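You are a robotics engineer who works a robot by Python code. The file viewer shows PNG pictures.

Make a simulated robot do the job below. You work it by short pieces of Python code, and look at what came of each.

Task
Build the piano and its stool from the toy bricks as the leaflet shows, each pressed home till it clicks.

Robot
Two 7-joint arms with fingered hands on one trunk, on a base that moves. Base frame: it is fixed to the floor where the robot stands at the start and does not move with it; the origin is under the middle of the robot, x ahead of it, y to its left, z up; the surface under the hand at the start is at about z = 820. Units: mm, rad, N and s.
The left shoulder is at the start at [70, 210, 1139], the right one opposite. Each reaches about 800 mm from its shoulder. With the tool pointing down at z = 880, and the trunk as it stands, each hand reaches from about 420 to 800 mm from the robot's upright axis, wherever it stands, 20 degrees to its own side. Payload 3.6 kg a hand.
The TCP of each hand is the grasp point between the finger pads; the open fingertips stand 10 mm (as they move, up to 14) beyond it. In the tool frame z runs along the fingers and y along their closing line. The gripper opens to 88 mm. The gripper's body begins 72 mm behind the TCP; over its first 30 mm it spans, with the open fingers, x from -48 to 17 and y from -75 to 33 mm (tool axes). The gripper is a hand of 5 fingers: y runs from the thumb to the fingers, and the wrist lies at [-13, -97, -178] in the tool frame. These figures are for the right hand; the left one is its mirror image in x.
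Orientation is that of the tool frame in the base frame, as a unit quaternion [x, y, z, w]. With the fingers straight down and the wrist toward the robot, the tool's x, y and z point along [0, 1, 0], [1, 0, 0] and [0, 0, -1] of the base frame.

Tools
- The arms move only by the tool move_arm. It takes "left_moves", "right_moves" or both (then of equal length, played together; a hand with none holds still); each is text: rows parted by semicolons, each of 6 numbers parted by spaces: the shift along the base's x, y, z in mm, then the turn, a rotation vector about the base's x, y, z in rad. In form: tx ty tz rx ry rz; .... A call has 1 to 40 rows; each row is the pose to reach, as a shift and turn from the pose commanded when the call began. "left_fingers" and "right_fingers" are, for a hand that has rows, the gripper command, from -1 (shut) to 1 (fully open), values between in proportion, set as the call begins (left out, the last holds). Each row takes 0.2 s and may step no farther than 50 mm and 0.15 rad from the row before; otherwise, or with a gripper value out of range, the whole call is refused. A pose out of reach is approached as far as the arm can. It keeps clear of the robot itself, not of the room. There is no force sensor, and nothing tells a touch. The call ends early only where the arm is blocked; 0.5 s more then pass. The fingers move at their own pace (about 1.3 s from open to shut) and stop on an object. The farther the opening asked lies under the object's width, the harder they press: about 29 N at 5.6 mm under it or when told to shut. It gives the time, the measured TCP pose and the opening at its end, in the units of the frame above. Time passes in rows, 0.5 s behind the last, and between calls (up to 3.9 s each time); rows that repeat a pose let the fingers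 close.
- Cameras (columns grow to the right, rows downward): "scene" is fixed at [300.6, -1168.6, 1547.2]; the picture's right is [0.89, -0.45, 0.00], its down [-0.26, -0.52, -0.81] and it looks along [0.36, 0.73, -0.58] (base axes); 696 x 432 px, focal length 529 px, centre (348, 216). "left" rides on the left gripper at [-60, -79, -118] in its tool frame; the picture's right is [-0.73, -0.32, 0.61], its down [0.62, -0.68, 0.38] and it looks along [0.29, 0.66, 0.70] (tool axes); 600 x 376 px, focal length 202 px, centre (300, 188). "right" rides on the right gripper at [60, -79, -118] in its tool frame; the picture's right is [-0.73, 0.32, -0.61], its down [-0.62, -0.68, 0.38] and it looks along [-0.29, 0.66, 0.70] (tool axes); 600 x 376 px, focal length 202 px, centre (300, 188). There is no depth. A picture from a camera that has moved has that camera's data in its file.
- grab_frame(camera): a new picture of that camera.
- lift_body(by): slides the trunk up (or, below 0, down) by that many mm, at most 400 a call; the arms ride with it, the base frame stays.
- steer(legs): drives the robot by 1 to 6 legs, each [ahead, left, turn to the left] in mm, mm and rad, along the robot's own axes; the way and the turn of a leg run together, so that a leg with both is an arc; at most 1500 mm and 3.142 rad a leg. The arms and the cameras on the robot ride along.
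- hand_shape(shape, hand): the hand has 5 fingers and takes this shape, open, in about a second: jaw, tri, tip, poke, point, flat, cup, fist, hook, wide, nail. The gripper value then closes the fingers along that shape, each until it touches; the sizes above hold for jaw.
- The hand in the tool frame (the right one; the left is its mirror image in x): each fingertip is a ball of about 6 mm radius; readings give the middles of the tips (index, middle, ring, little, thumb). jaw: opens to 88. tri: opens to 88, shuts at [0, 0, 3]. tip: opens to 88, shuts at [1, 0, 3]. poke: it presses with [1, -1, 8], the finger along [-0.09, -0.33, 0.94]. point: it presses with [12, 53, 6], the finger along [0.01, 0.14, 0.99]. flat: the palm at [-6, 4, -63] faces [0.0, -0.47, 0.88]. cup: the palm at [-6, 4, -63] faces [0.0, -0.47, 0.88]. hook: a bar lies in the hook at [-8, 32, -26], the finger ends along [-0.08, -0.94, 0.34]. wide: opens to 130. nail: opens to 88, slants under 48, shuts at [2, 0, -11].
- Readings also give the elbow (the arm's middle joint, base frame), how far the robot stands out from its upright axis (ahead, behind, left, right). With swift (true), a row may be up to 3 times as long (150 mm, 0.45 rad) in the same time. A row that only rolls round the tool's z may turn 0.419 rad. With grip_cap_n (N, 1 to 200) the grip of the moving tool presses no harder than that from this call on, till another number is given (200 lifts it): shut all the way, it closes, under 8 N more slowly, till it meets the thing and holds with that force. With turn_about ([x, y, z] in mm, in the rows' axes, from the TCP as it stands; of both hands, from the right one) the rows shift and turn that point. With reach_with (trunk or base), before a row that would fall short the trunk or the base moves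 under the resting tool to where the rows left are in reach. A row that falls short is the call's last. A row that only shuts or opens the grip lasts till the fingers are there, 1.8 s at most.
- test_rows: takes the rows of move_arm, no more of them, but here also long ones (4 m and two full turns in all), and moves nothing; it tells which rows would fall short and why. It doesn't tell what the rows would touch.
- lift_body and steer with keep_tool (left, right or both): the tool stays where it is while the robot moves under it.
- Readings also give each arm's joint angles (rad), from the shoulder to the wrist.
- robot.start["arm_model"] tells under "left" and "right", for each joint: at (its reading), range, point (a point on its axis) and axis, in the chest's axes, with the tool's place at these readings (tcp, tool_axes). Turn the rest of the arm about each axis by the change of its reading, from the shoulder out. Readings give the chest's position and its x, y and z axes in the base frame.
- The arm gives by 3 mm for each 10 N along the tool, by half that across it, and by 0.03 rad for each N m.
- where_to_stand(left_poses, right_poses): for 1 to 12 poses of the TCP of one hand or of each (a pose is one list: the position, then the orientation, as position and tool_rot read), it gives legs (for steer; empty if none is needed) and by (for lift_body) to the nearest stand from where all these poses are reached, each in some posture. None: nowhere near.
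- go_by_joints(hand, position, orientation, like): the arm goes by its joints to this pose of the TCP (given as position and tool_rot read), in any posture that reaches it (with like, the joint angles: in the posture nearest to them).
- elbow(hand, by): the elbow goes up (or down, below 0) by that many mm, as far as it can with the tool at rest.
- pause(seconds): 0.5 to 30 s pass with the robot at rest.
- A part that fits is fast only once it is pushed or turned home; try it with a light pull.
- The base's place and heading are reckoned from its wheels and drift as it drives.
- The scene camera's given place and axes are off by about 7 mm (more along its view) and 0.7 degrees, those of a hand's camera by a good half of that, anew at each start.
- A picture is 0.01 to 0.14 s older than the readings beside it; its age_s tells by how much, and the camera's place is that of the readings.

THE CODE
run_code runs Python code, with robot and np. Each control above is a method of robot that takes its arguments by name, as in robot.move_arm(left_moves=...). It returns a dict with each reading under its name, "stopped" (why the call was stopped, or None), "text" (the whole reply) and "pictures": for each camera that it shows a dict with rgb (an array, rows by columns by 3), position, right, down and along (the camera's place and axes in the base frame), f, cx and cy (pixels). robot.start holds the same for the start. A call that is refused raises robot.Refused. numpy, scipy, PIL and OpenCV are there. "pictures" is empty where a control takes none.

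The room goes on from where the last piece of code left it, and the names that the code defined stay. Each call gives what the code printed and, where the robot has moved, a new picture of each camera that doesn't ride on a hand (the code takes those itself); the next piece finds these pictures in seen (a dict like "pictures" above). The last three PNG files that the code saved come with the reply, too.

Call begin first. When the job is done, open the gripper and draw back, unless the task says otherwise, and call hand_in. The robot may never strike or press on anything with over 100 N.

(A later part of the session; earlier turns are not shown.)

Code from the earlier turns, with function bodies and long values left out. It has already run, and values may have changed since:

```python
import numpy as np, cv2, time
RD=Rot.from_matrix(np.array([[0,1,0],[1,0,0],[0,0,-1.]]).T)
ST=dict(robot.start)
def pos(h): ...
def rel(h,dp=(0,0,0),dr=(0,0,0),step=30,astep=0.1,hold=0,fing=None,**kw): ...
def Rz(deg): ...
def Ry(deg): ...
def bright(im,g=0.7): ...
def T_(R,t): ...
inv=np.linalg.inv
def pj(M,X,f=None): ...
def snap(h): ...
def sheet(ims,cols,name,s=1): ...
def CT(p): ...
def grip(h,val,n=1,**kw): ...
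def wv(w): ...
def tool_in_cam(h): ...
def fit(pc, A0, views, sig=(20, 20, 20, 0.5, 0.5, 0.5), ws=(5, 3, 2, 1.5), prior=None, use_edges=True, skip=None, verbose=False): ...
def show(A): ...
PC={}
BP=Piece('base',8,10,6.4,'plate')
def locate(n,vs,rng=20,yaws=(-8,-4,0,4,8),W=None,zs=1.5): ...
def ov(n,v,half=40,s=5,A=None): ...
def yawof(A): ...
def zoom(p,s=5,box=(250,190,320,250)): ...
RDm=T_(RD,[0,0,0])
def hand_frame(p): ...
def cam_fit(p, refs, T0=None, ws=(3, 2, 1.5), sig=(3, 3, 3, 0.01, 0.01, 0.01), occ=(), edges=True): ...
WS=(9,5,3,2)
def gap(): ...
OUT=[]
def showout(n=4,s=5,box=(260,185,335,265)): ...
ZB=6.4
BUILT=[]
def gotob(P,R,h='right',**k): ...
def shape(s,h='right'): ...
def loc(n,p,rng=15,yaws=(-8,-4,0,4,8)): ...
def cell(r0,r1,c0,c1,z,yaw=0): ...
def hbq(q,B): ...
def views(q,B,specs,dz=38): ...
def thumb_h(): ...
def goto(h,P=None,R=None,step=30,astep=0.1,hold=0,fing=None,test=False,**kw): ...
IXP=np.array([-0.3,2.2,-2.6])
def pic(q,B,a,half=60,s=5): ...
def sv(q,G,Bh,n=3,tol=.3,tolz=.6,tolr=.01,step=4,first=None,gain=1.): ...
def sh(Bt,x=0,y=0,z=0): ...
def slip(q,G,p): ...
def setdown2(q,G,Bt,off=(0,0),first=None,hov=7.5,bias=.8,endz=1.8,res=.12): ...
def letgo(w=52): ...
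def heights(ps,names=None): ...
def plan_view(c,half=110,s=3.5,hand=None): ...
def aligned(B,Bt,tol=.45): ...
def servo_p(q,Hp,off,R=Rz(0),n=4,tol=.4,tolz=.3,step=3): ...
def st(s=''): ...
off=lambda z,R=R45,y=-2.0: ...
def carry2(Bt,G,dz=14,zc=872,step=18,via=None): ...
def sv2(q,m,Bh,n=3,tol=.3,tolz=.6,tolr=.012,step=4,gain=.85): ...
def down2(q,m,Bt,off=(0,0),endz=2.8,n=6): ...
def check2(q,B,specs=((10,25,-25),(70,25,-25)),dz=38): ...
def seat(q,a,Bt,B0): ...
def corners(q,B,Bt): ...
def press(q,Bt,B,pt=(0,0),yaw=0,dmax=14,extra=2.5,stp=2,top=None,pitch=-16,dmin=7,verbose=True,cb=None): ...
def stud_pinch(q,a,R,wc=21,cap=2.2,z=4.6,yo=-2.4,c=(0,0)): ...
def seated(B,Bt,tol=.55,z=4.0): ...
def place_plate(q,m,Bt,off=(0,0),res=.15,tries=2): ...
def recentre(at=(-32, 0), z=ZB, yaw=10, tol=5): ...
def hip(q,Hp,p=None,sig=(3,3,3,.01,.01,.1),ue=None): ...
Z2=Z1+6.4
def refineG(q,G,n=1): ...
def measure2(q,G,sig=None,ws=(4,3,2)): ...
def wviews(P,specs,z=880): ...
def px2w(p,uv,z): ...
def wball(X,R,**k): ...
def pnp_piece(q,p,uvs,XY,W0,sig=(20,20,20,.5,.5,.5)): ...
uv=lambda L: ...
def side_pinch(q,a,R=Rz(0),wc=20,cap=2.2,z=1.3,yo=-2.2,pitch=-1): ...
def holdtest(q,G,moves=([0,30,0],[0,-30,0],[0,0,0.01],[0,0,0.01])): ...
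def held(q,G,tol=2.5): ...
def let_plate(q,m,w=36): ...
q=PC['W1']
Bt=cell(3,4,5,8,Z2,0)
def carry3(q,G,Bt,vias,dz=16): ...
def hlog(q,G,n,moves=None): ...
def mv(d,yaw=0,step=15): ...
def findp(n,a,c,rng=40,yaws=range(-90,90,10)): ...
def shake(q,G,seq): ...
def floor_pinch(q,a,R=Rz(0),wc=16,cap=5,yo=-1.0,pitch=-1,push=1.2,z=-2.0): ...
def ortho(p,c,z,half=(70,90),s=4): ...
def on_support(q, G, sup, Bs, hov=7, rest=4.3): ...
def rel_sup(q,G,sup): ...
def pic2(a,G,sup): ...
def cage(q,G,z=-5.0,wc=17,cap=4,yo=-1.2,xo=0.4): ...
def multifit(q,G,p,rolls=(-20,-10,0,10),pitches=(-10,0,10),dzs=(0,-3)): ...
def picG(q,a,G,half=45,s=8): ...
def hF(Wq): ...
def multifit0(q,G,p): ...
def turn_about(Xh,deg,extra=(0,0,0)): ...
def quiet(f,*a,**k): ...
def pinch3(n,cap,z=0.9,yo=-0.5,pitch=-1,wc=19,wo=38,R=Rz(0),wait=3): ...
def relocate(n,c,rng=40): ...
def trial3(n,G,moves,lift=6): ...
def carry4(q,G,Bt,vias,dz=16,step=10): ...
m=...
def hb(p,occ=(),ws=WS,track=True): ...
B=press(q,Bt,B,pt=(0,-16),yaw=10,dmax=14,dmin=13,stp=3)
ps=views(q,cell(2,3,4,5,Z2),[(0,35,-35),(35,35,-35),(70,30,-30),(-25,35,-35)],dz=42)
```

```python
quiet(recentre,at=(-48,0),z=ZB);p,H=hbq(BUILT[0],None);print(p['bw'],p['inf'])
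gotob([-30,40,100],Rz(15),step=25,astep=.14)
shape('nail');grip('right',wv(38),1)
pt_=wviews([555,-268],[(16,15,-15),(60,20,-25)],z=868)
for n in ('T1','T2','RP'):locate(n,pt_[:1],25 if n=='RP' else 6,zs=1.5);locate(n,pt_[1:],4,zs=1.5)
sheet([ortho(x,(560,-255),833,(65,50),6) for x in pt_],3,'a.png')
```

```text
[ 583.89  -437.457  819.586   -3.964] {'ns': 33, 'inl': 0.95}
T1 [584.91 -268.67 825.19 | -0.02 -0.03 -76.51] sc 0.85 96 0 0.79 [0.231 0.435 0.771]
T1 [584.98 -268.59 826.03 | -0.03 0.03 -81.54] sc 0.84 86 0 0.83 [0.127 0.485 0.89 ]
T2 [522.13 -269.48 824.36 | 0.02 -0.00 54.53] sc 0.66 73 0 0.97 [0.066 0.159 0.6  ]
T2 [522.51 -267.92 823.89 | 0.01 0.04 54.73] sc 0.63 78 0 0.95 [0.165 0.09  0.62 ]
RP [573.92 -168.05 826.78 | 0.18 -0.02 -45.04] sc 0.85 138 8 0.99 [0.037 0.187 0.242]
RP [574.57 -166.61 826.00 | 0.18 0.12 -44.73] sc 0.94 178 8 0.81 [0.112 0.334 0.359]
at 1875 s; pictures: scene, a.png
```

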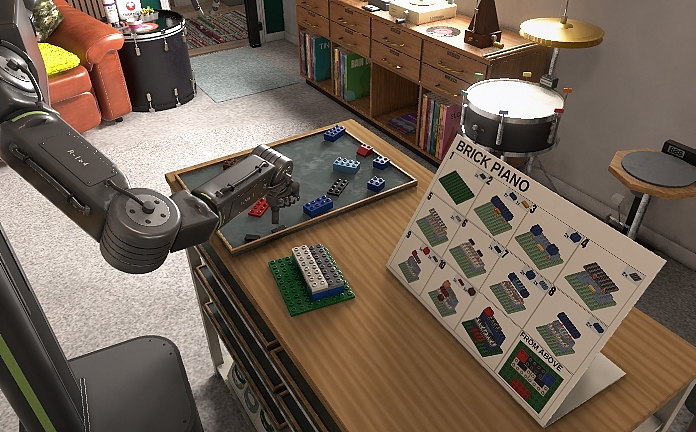

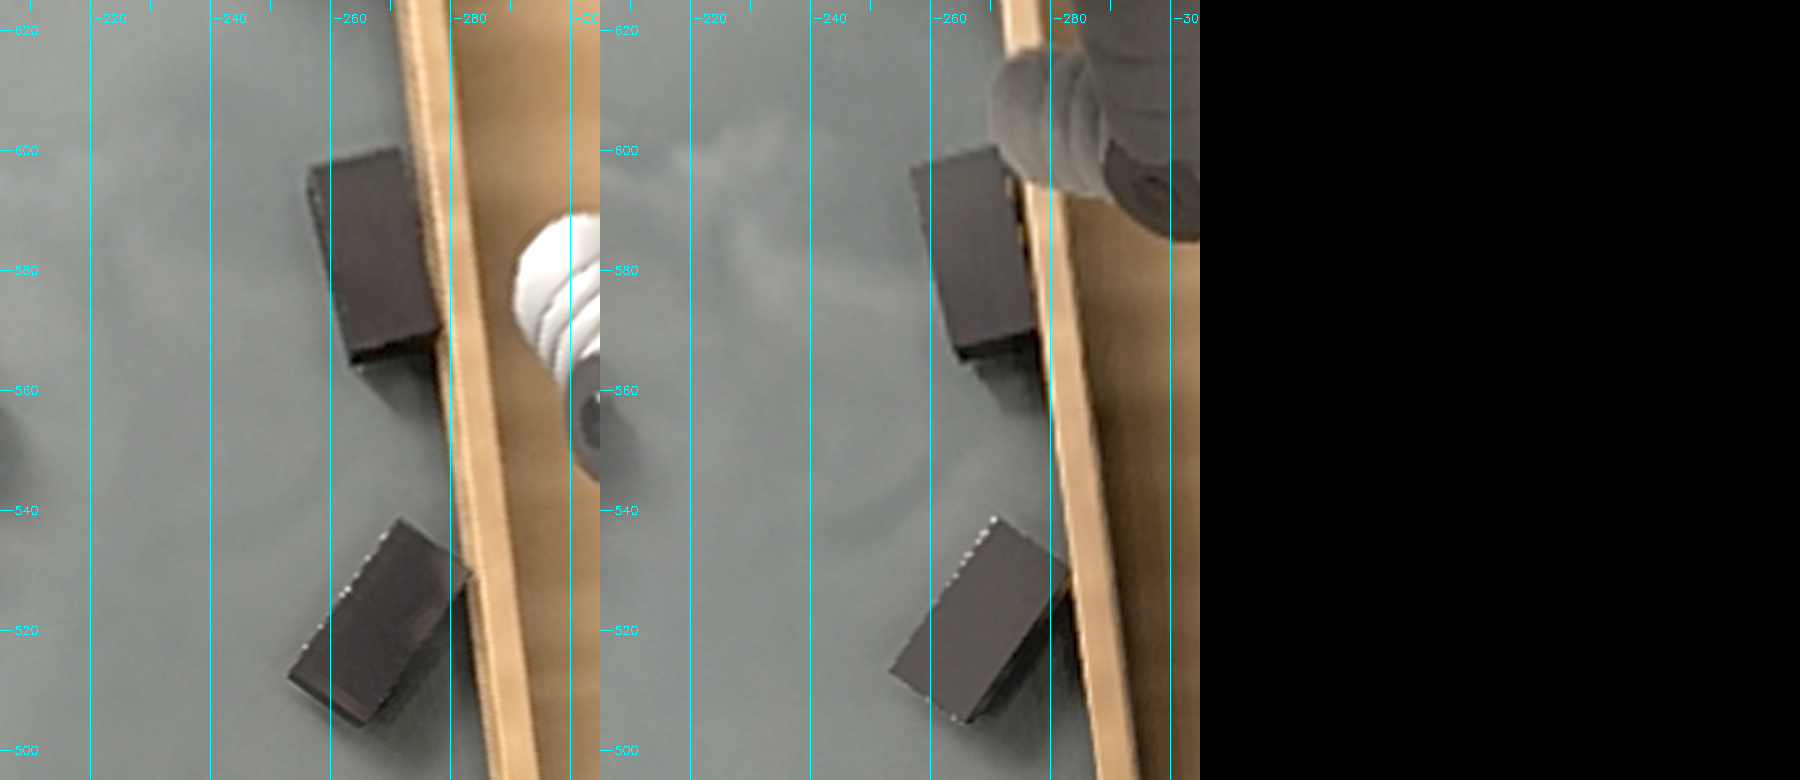

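```python
import inspect
print(pos('right') if True else 0)
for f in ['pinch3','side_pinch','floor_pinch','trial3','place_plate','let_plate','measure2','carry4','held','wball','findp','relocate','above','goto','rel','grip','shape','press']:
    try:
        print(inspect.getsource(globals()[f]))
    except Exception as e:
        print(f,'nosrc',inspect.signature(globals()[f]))
```

```text
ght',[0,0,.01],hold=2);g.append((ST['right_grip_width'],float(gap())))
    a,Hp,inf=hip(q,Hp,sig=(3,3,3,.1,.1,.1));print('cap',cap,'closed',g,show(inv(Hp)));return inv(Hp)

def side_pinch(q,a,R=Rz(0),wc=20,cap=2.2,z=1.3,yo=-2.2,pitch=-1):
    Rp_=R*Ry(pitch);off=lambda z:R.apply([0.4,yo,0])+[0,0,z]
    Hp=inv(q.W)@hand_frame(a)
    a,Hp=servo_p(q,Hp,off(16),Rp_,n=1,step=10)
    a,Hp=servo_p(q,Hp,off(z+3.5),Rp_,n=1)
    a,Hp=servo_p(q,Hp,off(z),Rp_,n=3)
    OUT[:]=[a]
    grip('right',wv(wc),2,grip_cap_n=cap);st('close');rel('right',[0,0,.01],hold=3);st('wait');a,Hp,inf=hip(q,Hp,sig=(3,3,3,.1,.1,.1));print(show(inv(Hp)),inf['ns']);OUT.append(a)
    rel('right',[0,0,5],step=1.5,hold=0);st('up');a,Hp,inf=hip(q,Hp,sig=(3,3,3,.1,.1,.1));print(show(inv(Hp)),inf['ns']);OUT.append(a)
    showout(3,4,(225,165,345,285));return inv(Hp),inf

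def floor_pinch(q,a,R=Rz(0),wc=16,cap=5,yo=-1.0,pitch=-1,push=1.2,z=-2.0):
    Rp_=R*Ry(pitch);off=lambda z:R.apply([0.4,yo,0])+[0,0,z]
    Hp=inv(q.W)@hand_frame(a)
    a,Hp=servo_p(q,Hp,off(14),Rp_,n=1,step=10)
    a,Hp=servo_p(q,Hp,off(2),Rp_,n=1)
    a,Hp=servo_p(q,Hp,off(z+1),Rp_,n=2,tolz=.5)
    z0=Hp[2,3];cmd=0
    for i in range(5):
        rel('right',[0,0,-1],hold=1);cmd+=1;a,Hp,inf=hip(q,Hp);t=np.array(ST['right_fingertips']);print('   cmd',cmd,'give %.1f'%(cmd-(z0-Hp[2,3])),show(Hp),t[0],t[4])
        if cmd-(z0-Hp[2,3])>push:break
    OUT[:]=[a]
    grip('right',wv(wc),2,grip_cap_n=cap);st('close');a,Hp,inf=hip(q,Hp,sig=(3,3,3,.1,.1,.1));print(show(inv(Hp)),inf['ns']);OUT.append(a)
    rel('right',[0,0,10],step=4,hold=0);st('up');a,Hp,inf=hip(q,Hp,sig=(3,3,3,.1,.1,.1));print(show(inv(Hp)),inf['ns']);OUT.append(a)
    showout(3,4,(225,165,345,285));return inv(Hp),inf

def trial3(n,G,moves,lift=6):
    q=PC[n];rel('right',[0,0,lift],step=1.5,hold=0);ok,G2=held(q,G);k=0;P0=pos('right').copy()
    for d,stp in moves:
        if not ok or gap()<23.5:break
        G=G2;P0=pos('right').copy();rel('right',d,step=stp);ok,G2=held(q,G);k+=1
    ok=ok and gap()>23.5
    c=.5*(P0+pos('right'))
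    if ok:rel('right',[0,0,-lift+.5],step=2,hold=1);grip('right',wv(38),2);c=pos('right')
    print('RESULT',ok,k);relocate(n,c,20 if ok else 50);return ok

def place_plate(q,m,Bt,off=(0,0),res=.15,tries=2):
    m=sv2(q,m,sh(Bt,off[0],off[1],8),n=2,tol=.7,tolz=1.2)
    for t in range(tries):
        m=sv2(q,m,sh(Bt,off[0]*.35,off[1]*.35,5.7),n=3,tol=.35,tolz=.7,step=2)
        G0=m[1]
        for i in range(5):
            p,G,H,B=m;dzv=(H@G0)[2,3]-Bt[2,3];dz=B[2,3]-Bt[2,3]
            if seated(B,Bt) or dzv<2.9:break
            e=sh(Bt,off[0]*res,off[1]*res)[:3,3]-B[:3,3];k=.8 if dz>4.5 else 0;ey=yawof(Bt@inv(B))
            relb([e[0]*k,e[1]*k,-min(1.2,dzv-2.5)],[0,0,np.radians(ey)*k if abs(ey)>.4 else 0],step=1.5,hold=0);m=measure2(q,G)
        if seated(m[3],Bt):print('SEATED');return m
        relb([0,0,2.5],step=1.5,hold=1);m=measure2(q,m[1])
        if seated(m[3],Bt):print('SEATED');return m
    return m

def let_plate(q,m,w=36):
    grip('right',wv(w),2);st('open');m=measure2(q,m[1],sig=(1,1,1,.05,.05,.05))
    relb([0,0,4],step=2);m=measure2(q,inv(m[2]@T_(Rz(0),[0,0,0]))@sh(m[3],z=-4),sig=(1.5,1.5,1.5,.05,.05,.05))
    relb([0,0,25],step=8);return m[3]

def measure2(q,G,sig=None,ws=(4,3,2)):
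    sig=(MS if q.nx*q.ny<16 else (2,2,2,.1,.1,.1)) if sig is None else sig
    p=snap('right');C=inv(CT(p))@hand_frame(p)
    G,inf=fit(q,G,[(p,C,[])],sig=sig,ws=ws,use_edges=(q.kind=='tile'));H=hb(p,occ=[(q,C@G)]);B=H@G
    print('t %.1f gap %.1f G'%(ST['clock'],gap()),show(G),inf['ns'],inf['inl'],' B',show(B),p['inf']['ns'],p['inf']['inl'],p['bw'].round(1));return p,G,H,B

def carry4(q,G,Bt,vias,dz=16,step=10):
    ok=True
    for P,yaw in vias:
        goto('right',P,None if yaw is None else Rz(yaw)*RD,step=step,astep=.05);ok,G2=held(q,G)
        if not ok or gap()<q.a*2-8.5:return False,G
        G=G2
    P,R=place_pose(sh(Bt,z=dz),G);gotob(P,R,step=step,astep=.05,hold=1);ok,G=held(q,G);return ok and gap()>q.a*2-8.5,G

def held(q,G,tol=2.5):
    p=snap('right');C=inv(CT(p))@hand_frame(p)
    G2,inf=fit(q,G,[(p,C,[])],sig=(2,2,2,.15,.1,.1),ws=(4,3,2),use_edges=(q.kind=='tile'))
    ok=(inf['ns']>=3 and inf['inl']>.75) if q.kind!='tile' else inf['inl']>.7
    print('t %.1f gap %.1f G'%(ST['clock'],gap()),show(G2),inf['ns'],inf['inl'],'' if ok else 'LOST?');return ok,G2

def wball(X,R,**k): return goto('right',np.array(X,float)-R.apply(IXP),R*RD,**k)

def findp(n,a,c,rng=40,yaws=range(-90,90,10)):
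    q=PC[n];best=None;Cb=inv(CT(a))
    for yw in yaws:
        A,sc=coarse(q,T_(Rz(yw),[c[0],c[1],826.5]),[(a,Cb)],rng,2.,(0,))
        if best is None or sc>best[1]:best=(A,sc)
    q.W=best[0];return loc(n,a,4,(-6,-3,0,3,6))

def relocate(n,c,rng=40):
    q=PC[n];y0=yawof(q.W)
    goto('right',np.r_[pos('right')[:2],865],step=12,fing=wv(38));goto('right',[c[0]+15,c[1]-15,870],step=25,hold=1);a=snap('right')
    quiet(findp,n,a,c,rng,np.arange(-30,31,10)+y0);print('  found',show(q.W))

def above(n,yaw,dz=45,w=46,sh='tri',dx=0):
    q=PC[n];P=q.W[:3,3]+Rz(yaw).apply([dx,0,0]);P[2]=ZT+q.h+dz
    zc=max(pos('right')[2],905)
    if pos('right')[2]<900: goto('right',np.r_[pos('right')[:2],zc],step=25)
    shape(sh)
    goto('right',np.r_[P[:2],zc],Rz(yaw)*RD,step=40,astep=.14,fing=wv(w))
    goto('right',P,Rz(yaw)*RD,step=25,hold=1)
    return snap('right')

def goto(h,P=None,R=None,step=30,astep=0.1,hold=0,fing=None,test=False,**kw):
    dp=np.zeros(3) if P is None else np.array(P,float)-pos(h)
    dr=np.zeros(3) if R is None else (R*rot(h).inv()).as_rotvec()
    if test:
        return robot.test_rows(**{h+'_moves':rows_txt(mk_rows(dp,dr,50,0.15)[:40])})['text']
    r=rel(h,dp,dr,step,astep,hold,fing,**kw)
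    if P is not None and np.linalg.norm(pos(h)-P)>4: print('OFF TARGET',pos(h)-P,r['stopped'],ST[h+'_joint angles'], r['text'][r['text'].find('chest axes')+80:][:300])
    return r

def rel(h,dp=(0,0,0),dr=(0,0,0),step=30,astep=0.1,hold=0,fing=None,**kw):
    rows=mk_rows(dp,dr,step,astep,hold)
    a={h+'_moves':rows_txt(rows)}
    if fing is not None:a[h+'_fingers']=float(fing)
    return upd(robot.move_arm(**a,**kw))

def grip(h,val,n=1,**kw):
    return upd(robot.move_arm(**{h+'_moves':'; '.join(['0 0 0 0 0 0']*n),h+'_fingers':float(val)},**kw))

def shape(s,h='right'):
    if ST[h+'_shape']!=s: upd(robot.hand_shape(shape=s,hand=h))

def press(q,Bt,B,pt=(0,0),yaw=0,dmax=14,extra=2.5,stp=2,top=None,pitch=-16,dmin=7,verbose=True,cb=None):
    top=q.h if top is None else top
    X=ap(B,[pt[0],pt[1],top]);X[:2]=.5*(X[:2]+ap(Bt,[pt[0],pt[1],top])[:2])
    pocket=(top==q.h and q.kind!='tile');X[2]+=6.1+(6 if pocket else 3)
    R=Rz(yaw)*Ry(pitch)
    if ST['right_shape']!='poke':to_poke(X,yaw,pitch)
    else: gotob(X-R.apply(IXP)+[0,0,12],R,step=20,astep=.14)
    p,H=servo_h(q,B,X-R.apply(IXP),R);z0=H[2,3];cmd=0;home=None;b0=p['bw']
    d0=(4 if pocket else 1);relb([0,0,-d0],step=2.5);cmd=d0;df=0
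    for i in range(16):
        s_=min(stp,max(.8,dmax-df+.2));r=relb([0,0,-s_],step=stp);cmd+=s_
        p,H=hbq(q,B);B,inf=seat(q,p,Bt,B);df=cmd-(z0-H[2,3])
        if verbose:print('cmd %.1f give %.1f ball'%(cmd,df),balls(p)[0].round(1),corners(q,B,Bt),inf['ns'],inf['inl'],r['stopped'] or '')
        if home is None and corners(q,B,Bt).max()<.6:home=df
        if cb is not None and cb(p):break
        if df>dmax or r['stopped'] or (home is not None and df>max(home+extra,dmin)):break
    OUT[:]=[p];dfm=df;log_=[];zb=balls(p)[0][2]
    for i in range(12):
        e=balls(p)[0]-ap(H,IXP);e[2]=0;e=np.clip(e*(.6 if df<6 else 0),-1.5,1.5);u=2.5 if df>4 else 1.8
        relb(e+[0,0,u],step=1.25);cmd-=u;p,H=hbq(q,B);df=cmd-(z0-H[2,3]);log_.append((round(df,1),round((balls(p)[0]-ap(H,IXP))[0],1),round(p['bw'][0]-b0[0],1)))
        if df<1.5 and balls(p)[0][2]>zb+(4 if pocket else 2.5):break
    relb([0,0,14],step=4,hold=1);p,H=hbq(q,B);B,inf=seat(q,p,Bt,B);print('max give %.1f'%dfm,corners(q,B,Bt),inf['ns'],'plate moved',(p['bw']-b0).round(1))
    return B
at 1875 s; pictures: none, as the robot has not moved
```

```python
print(pos('right'),IXP)
a=snap('right')
for n in ['T1','T2','RP']:print(n,show(PC[n].W),PC[n].h,PC[n].a,PC[n].b if hasattr(PC[n],'b') else '')
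from PIL import Image
Image.fromarray(a['rgb']).resize((1500,940),Image.BICUBIC).save('now.png')
```

```text
[ 587.5 -265.4  867.1] [-0.3  2.2 -2.6]
T1 [584.98 -268.59 826.03 | -0.03 0.03 -81.54] 6.4 7.9 15.9
T2 [522.51 -267.92 823.89 | 0.01 0.04 54.73] 6.4 7.9 15.9
RP [574.57 -166.61 826.00 | 0.18 0.12 -44.73] 6.4 15.9 31.9
at 1875 s; pictures: now.png
```

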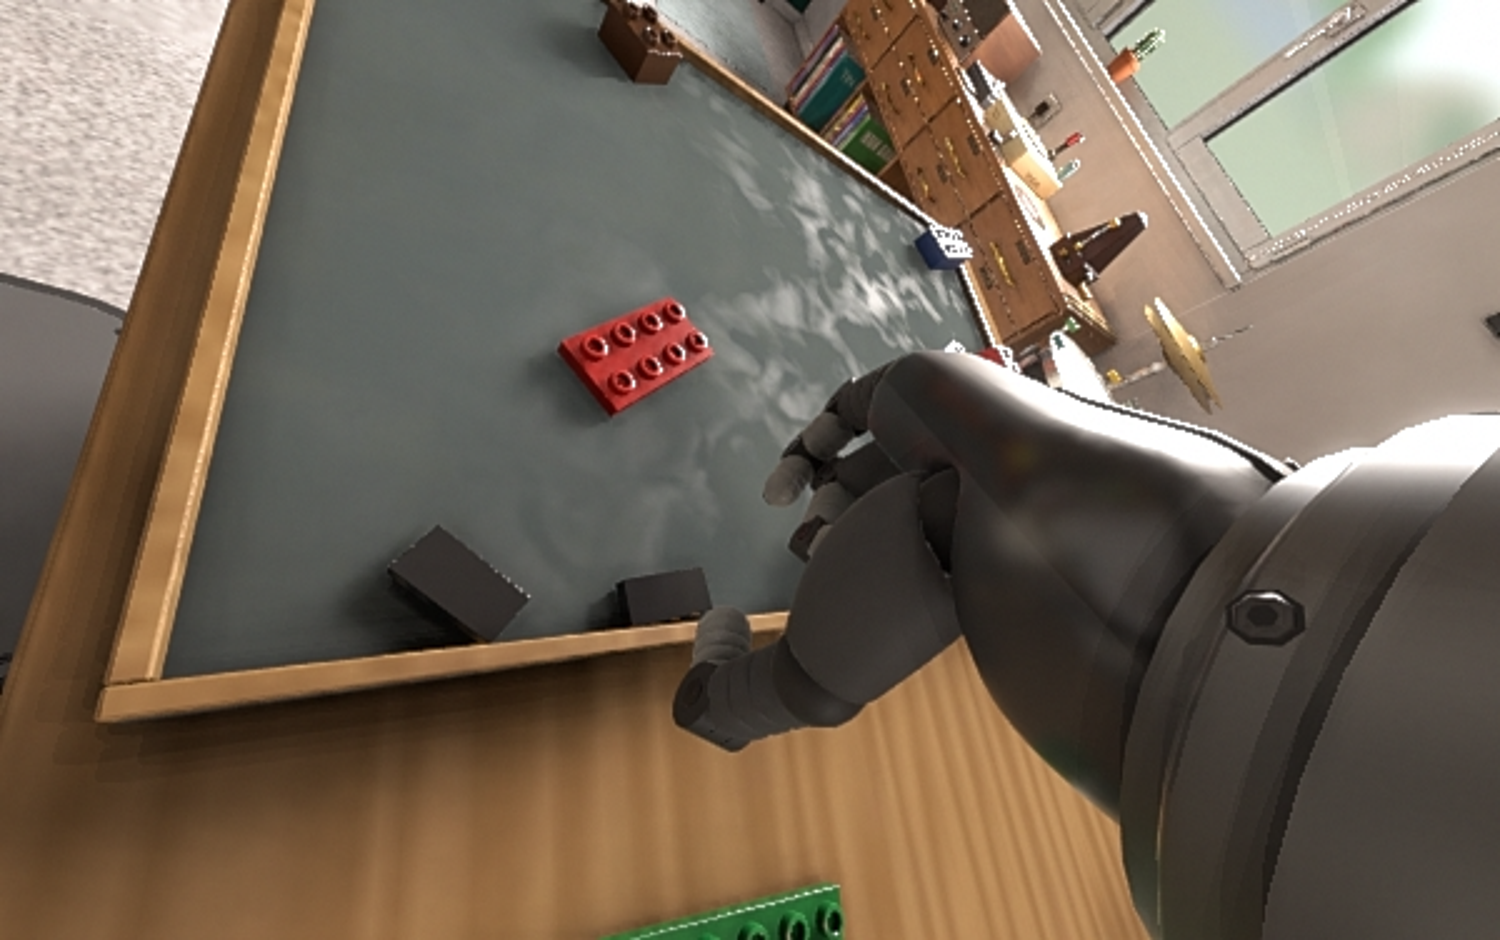

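```python
print(ST['right_fingertips'])
q=PC['T1']
goto('right',[585,-266,860],Rz(8)*Ry(-1)*RD,step=20,astep=.12,hold=1)
a=snap('right');A=loc('T1',a,5);print(show(q.W))
Image.fromarray(a['rgb']).resize((1500,940),Image.BICUBIC).save('now.png')
```

```text
[[0.5, 25.2, -10.0], [-7.1, -2.9, -39.0], [-21.2, -5.6, -46.4], [-31.2, -7.3, -51.9], [0.5, -25.5, -11.5]]
T1 [585.43 -268.91 825.01 | 0.00 -0.04 -76.59] sc 0.80 82 0 1.0 [0.319 0.335 0.717]
[585.43 -268.91 825.01 | 0.00 -0.04 -76.59]
at 1877 s; pictures: scene, now.png
```

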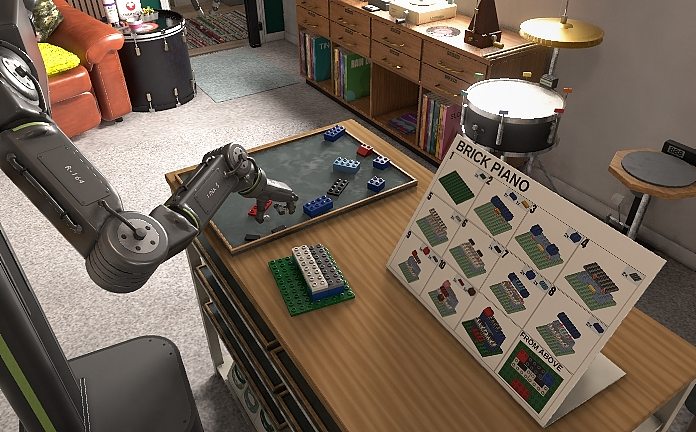

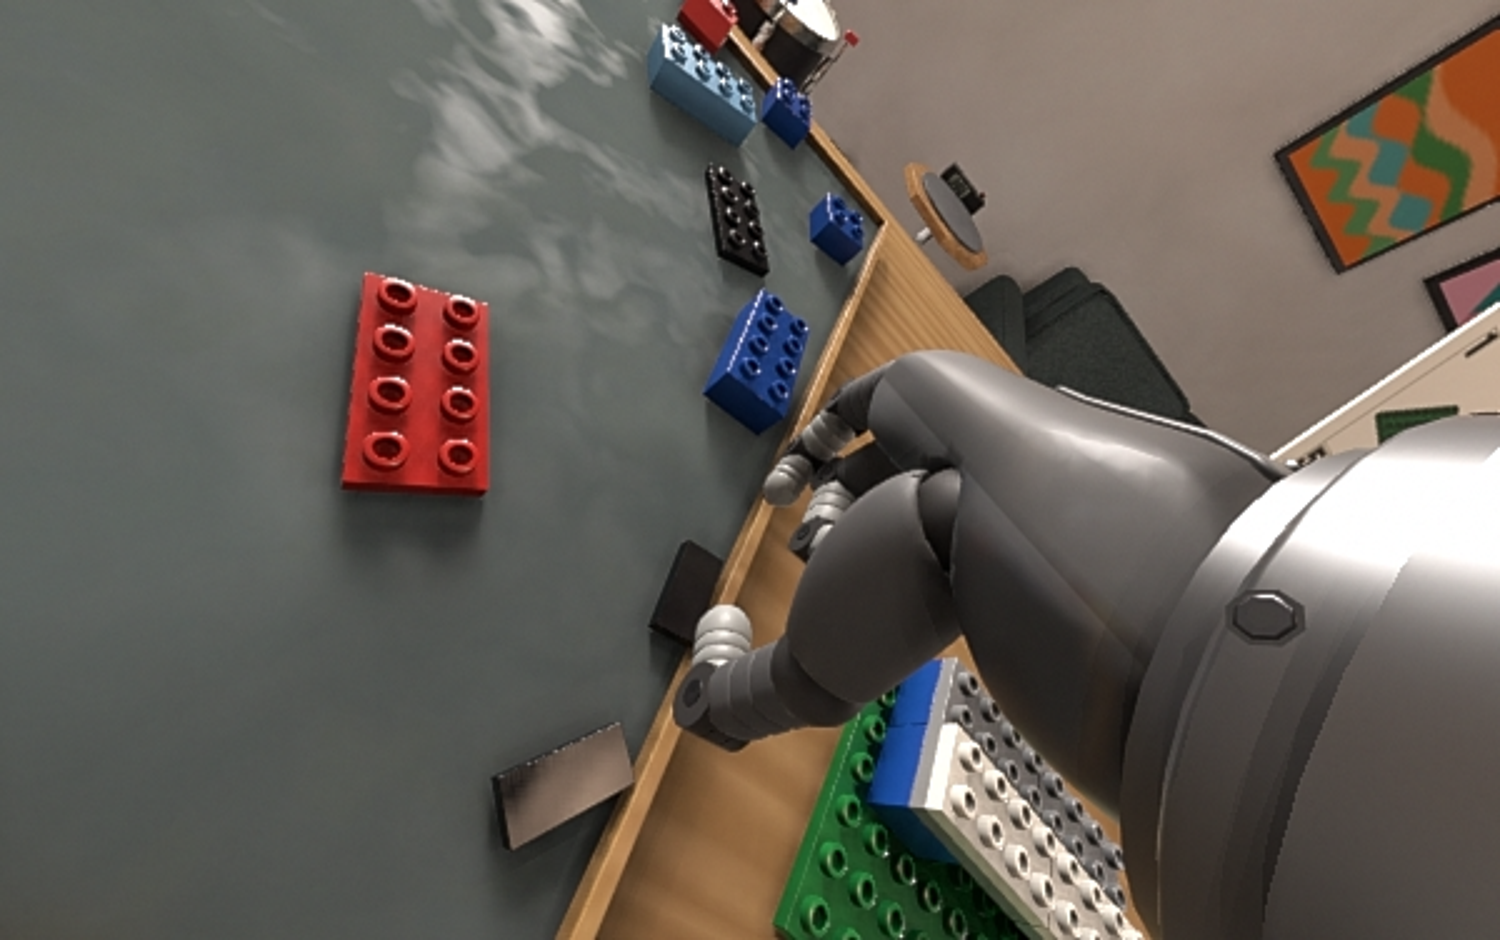

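```python
im1=ov('T1',a,30,10);im2=bright(zoom(a,10,(248,206,308,266)))
print(im1.shape,im2.shape)
sheet([bright(im1),im2],2,'a.png')
W0=PC['RP'].W.copy();A=loc('RP',a,4);PC['RP'].W=A
```

```text
(600, 600, 3) (600, 600, 3)
RP [574.13 -167.96 827.11 | 0.19 -0.10 -44.91] sc 0.94 182 8 1.0 [0.03  0.12  0.185]
at 1877 s; pictures: a.png
```

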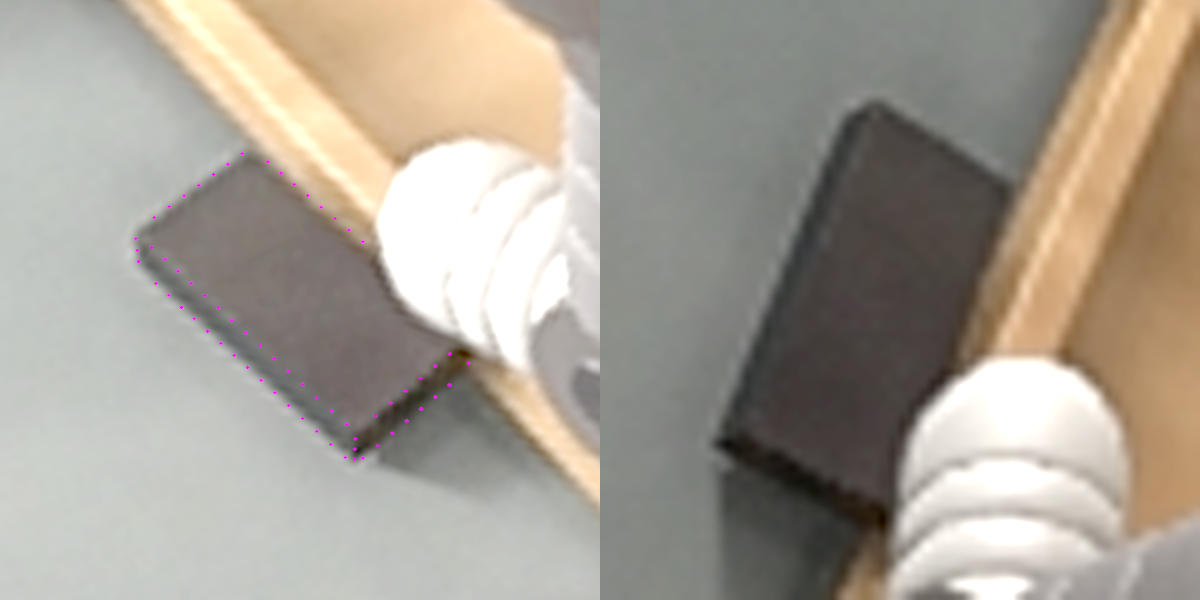

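```python
def orth(p,c,z,half=30,s=10,Rw=None):
    # picture up = +x, left = +y
    u=np.arange(-half*s,half*s)/s
    X=np.stack([c[0]-u[:,None]+0*u[None,:],c[1]-u[None,:]+0*u[:,None],z+0*u[:,None]+0*u[None,:]],-1)
    uv=pj(inv(CT(p)),X.reshape(-1,3)).reshape(len(u),len(u),2).astype(np.float32)
    im=cv2.remap(p['rgb'],uv[...,0],uv[...,1],cv2.INTER_CUBIC);im=bright(im).copy()
    for k in range(-half//10*10,half+1,10):
        for j in range(-half//10*10,half+1,10): cv2.circle(im,(int((half+k)*s),int((half+j)*s)),2,(255,0,255),-1)
    return im
vs=[a]
for P,yw in [([600,-262,858],30),([590,-275,858],-15)]:
    goto('right',P,Rz(yw)*Ry(-1)*RD,step=20,astep=.12,hold=1);vs.append(snap('right'))
sheet([orth(v,(585,-268),833.4,30,9) for v in vs],3,'a.png')
```

```text
at 1880 s; pictures: scene, a.png
```

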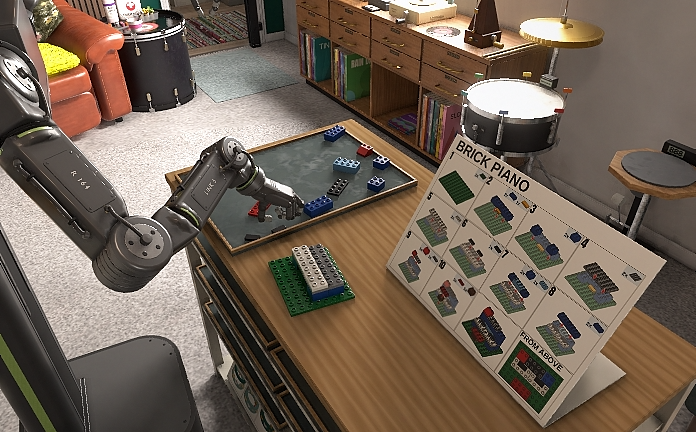

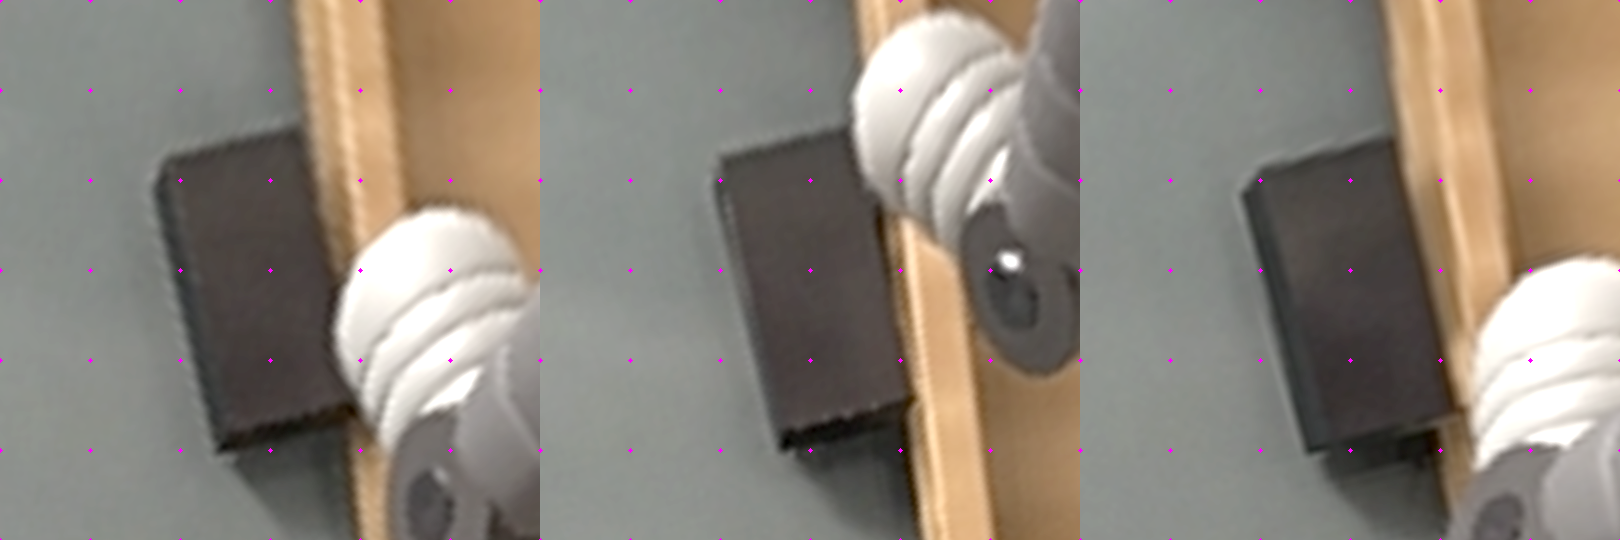

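```python
q=PC['T1'];q.W=T_(Rz(12.5-90),[583.9,-268.7,827.0])
def zref(p,n='RP'):
    r=PC[n];A,inf=fit(r,r.W,[(p,inv(CT(p)),[])],sig=(3,3,3,.003,.003,.1),ws=(3,2,1.5),use_edges=False);return A,inf
def tfit(q,p,z=None,W=None,sz=.05):
    W=(q.W if W is None else W).copy()
    if z is not None:W[2,3]=z
    A,inf=fit(q,W,[(p,inv(CT(p)),[])],sig=(2,2,sz,.002,.002,.1),ws=(3,2,1.5));return A,inf
yaw=9.5;Rr=Rz(yaw)*Ry(-1)*RD
c=q.W[:3,3]+Rz(yaw).apply([0.4,0.4,0])
goto('right',[c[0],c[1],845],Rr,step=15,astep=.1,hold=1)
OUT.clear()
for z in [838,833]:
    goto('right',[c[0],c[1],z],Rr,step=4,hold=1);a=snap('right');A,inf=zref(a);B,inf2=tfit(q,a,A[2,3]);print(pos('right'),'RP',show(A),inf['ns'],'T',show(B),inf2['inl'],'hand in T',show(inv(B)@hand_frame(a)));OUT.append(a)
showout(2,7,(225,165,345,285))
```

```text
[ 583.6 -269.6  836.5] RP [572.72 -168.38 827.85 | 0.22 -0.11 -45.02] 8 T [582.68 -268.54 827.84 | -0.03 0.02 -76.92] 0.91 hand in T [0.30 1.54 9.80 | 0.14 -1.14 86.34]
[ 585.5 -267.3  832.4] RP [572.80 -168.48 827.22 | 0.15 -0.04 -44.97] 8 T [582.76 -268.69 827.21 | -0.02 0.04 -76.86] 0.81 hand in T [-2.32 3.27 5.93 | 0.16 -1.09 86.36]
at 1883 s; pictures: scene, a.png
```

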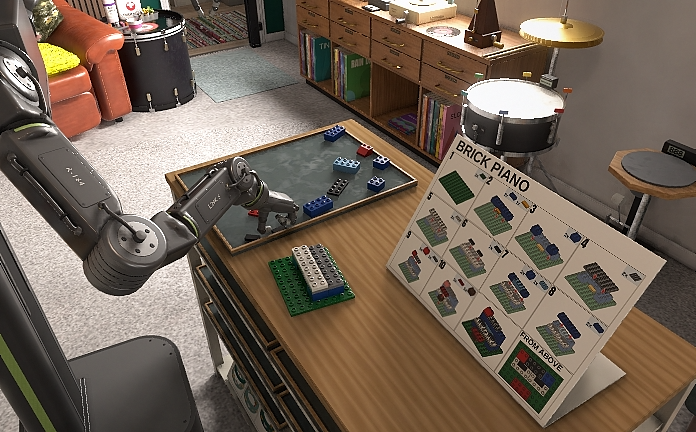

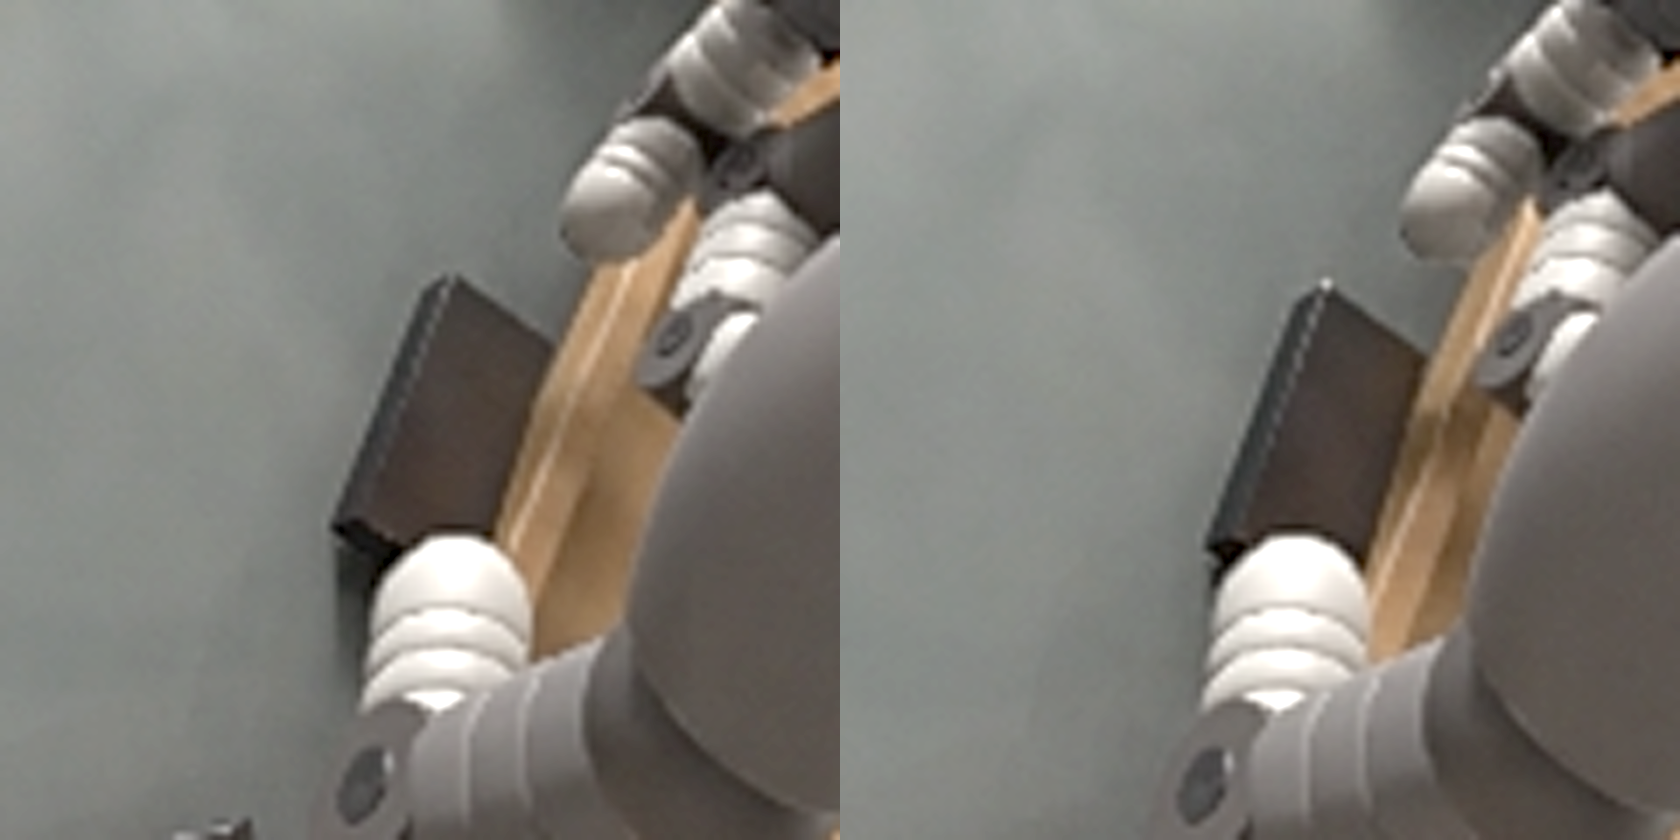

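```python
def tmeas(q,ref='RP'):
    a=snap('right');A,inf=zref(a,ref);B,inf2=tfit(q,a,A[2,3]);q.W=B;PC[ref].W=A
    return a,inv(B)@hand_frame(a),inf2
def tservo(q,off,n=4,tol=.4,tolz=.25,step=3,ref='RP'):
    for i in range(n+1):
        a,Hp,inf=tmeas(q,ref);d=np.array(off,float)-Hp[:3,3];print('   ',show(Hp),inf['inl'])
        if (np.hypot(d[0],d[1])<tol and abs(d[2])<tolz) or i==n:break
        k=1 if np.linalg.norm(d)>1.5 else .8
        rel('right',q.W[:3,:3]@d*k,step=step,hold=1)
    return a,Hp
q.W=B
a,Hp=tservo(q,[-.8,.4,5.0],n=2)
a,Hp=tservo(q,[-.8,.4,1.1],n=4);OUT[:]=[a];print(ST['right_fingertips'])
showout(2,7,(225,165,345,285))
```

```text
[-2.32 3.22 5.93 | 0.13 -1.12 86.46] 0.81
    [-0.31 -0.20 5.32 | 0.01 -1.13 87.36] 0.92
    [0.49 1.52 3.90 | 0.11 -1.22 87.29] 0.81
    [0.55 1.53 3.90 | 0.12 -1.25 87.05] 0.79
    [-2.05 -0.14 1.73 | 0.12 -1.23 86.37] 0.83
    [-2.01 -0.82 1.25 | 0.03 -1.23 86.57] 0.86
    [-0.26 0.57 1.16 | 0.06 -1.34 86.65] 0.82
    [-0.78 -3.72 1.61 | 0.09 -1.26 86.93] 0.82
[[0.5, 25.2, -10.0], [-7.1, -2.9, -39.0], [-21.2, -5.6, -46.4], [-31.2, -7.3, -51.9], [0.5, -25.5, -11.5]]
at 1888 s; pictures: scene, a.png
```

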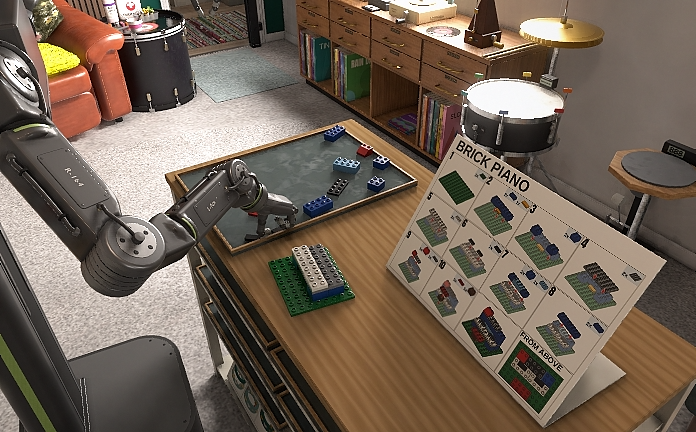

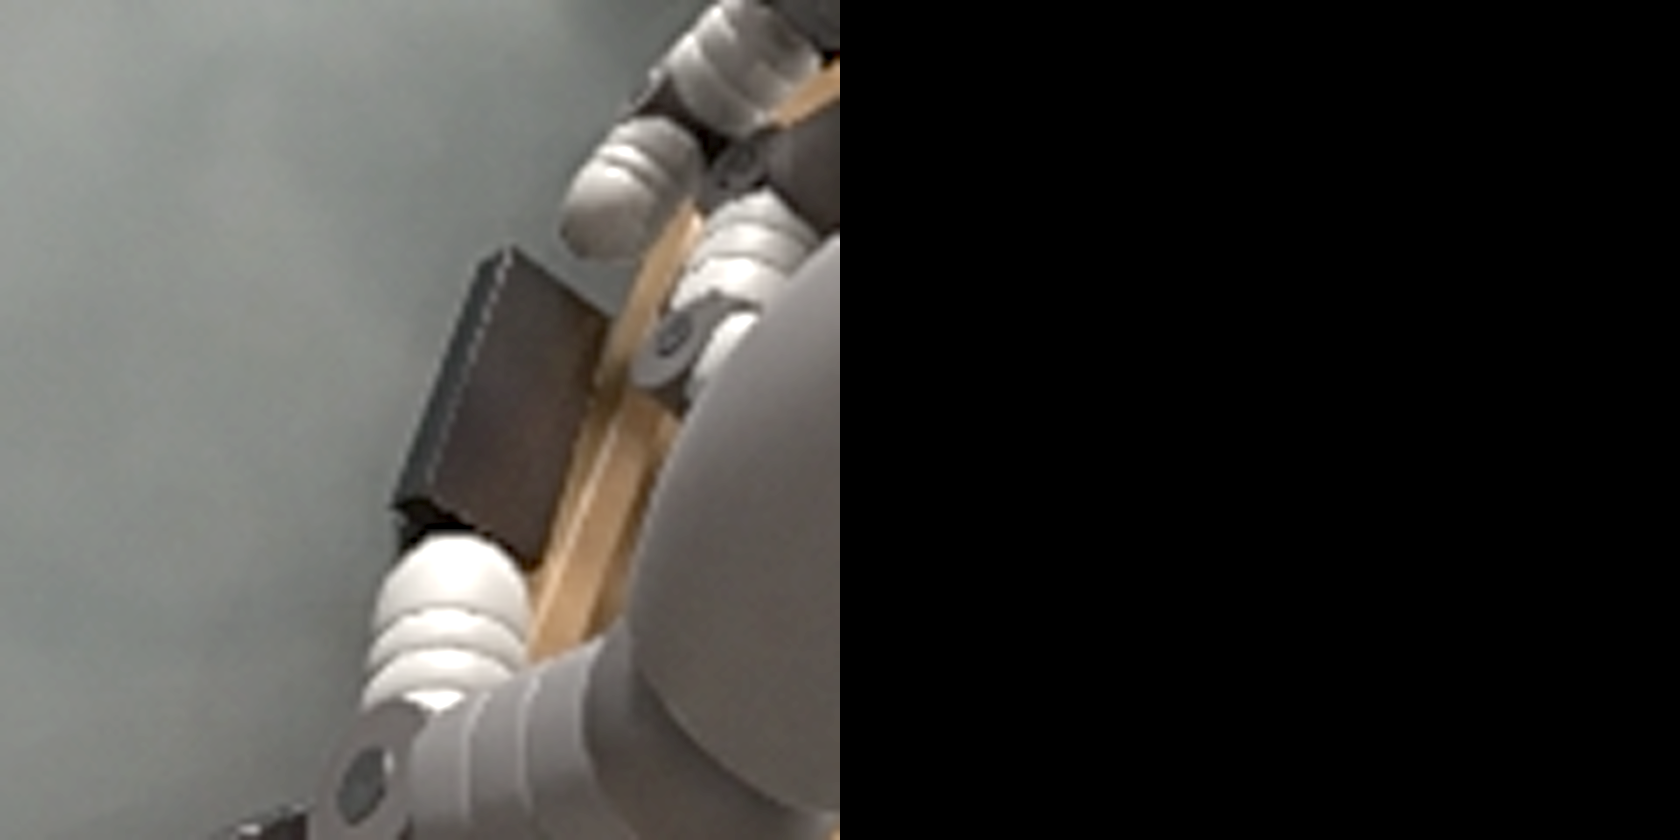

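```python
print(pos('right'))
A,inf=zref(a);print(show(A),show(inv(A)@hand_frame(a)),show(q.W),show(inv(A)@q.W))
sheet([bright(ov('T1',a,30,10)),orth(a,(585,-268),A[2,3]+6.4,30,10)],2,'a.png')
```

```text
[ 581.7 -267.4  828.8]
[574.82 -167.79 826.83 | 0.17 0.04 -44.84] [75.83 -66.03 1.87 | 0.06 -0.95 54.35] [585.82 -268.03 826.82 | -0.19 0.11 -77.43] [78.48 -63.33 0.24 | -0.31 -0.02 -32.58]
at 1888 s; pictures: a.png
```

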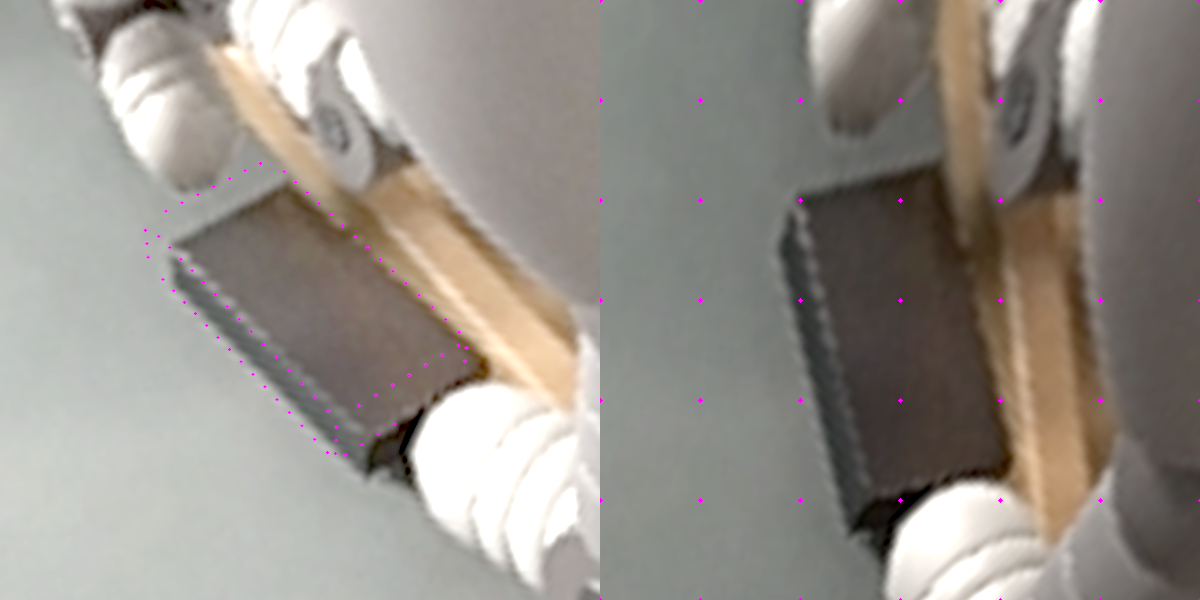

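```python
q.W=T_(Rz(12.5-90),[581.6,-268.4,827.4]);G=inv(hand_frame(a))@q.W;print(show(G))
OUT[:]=[a]
grip('right',wv(19),2,grip_cap_n=1.2);g=[(ST['right_grip_width'],float(gap()))]
for i in range(3):rel('right',[0,0,.01],hold=2);g.append((ST['right_grip_width'],float(gap())))
print(g,ST['right_fingertips']);OUT.append(snap('right'))
rel('right',[0,1,4],step=1.5,hold=1);print(gap());OUT.append(snap('right'));keep=list(OUT)
showout(3,5,(225,165,345,285))
```

```text
[-0.49 -0.25 -1.03 | -1.07 -0.14 -87.00]
[(25.5, 26.3), (26.4, 26.8), (26.4, 26.8), (26.4, 26.8)] [[1.1, 18.4, -9.9], [-7.7, -3.3, -40.9], [-20.7, -6.0, -48.5], [-29.6, -7.3, -53.3], [1.3, -21.4, -11.9]]
26.8
at 1892 s; pictures: scene, a.png
```

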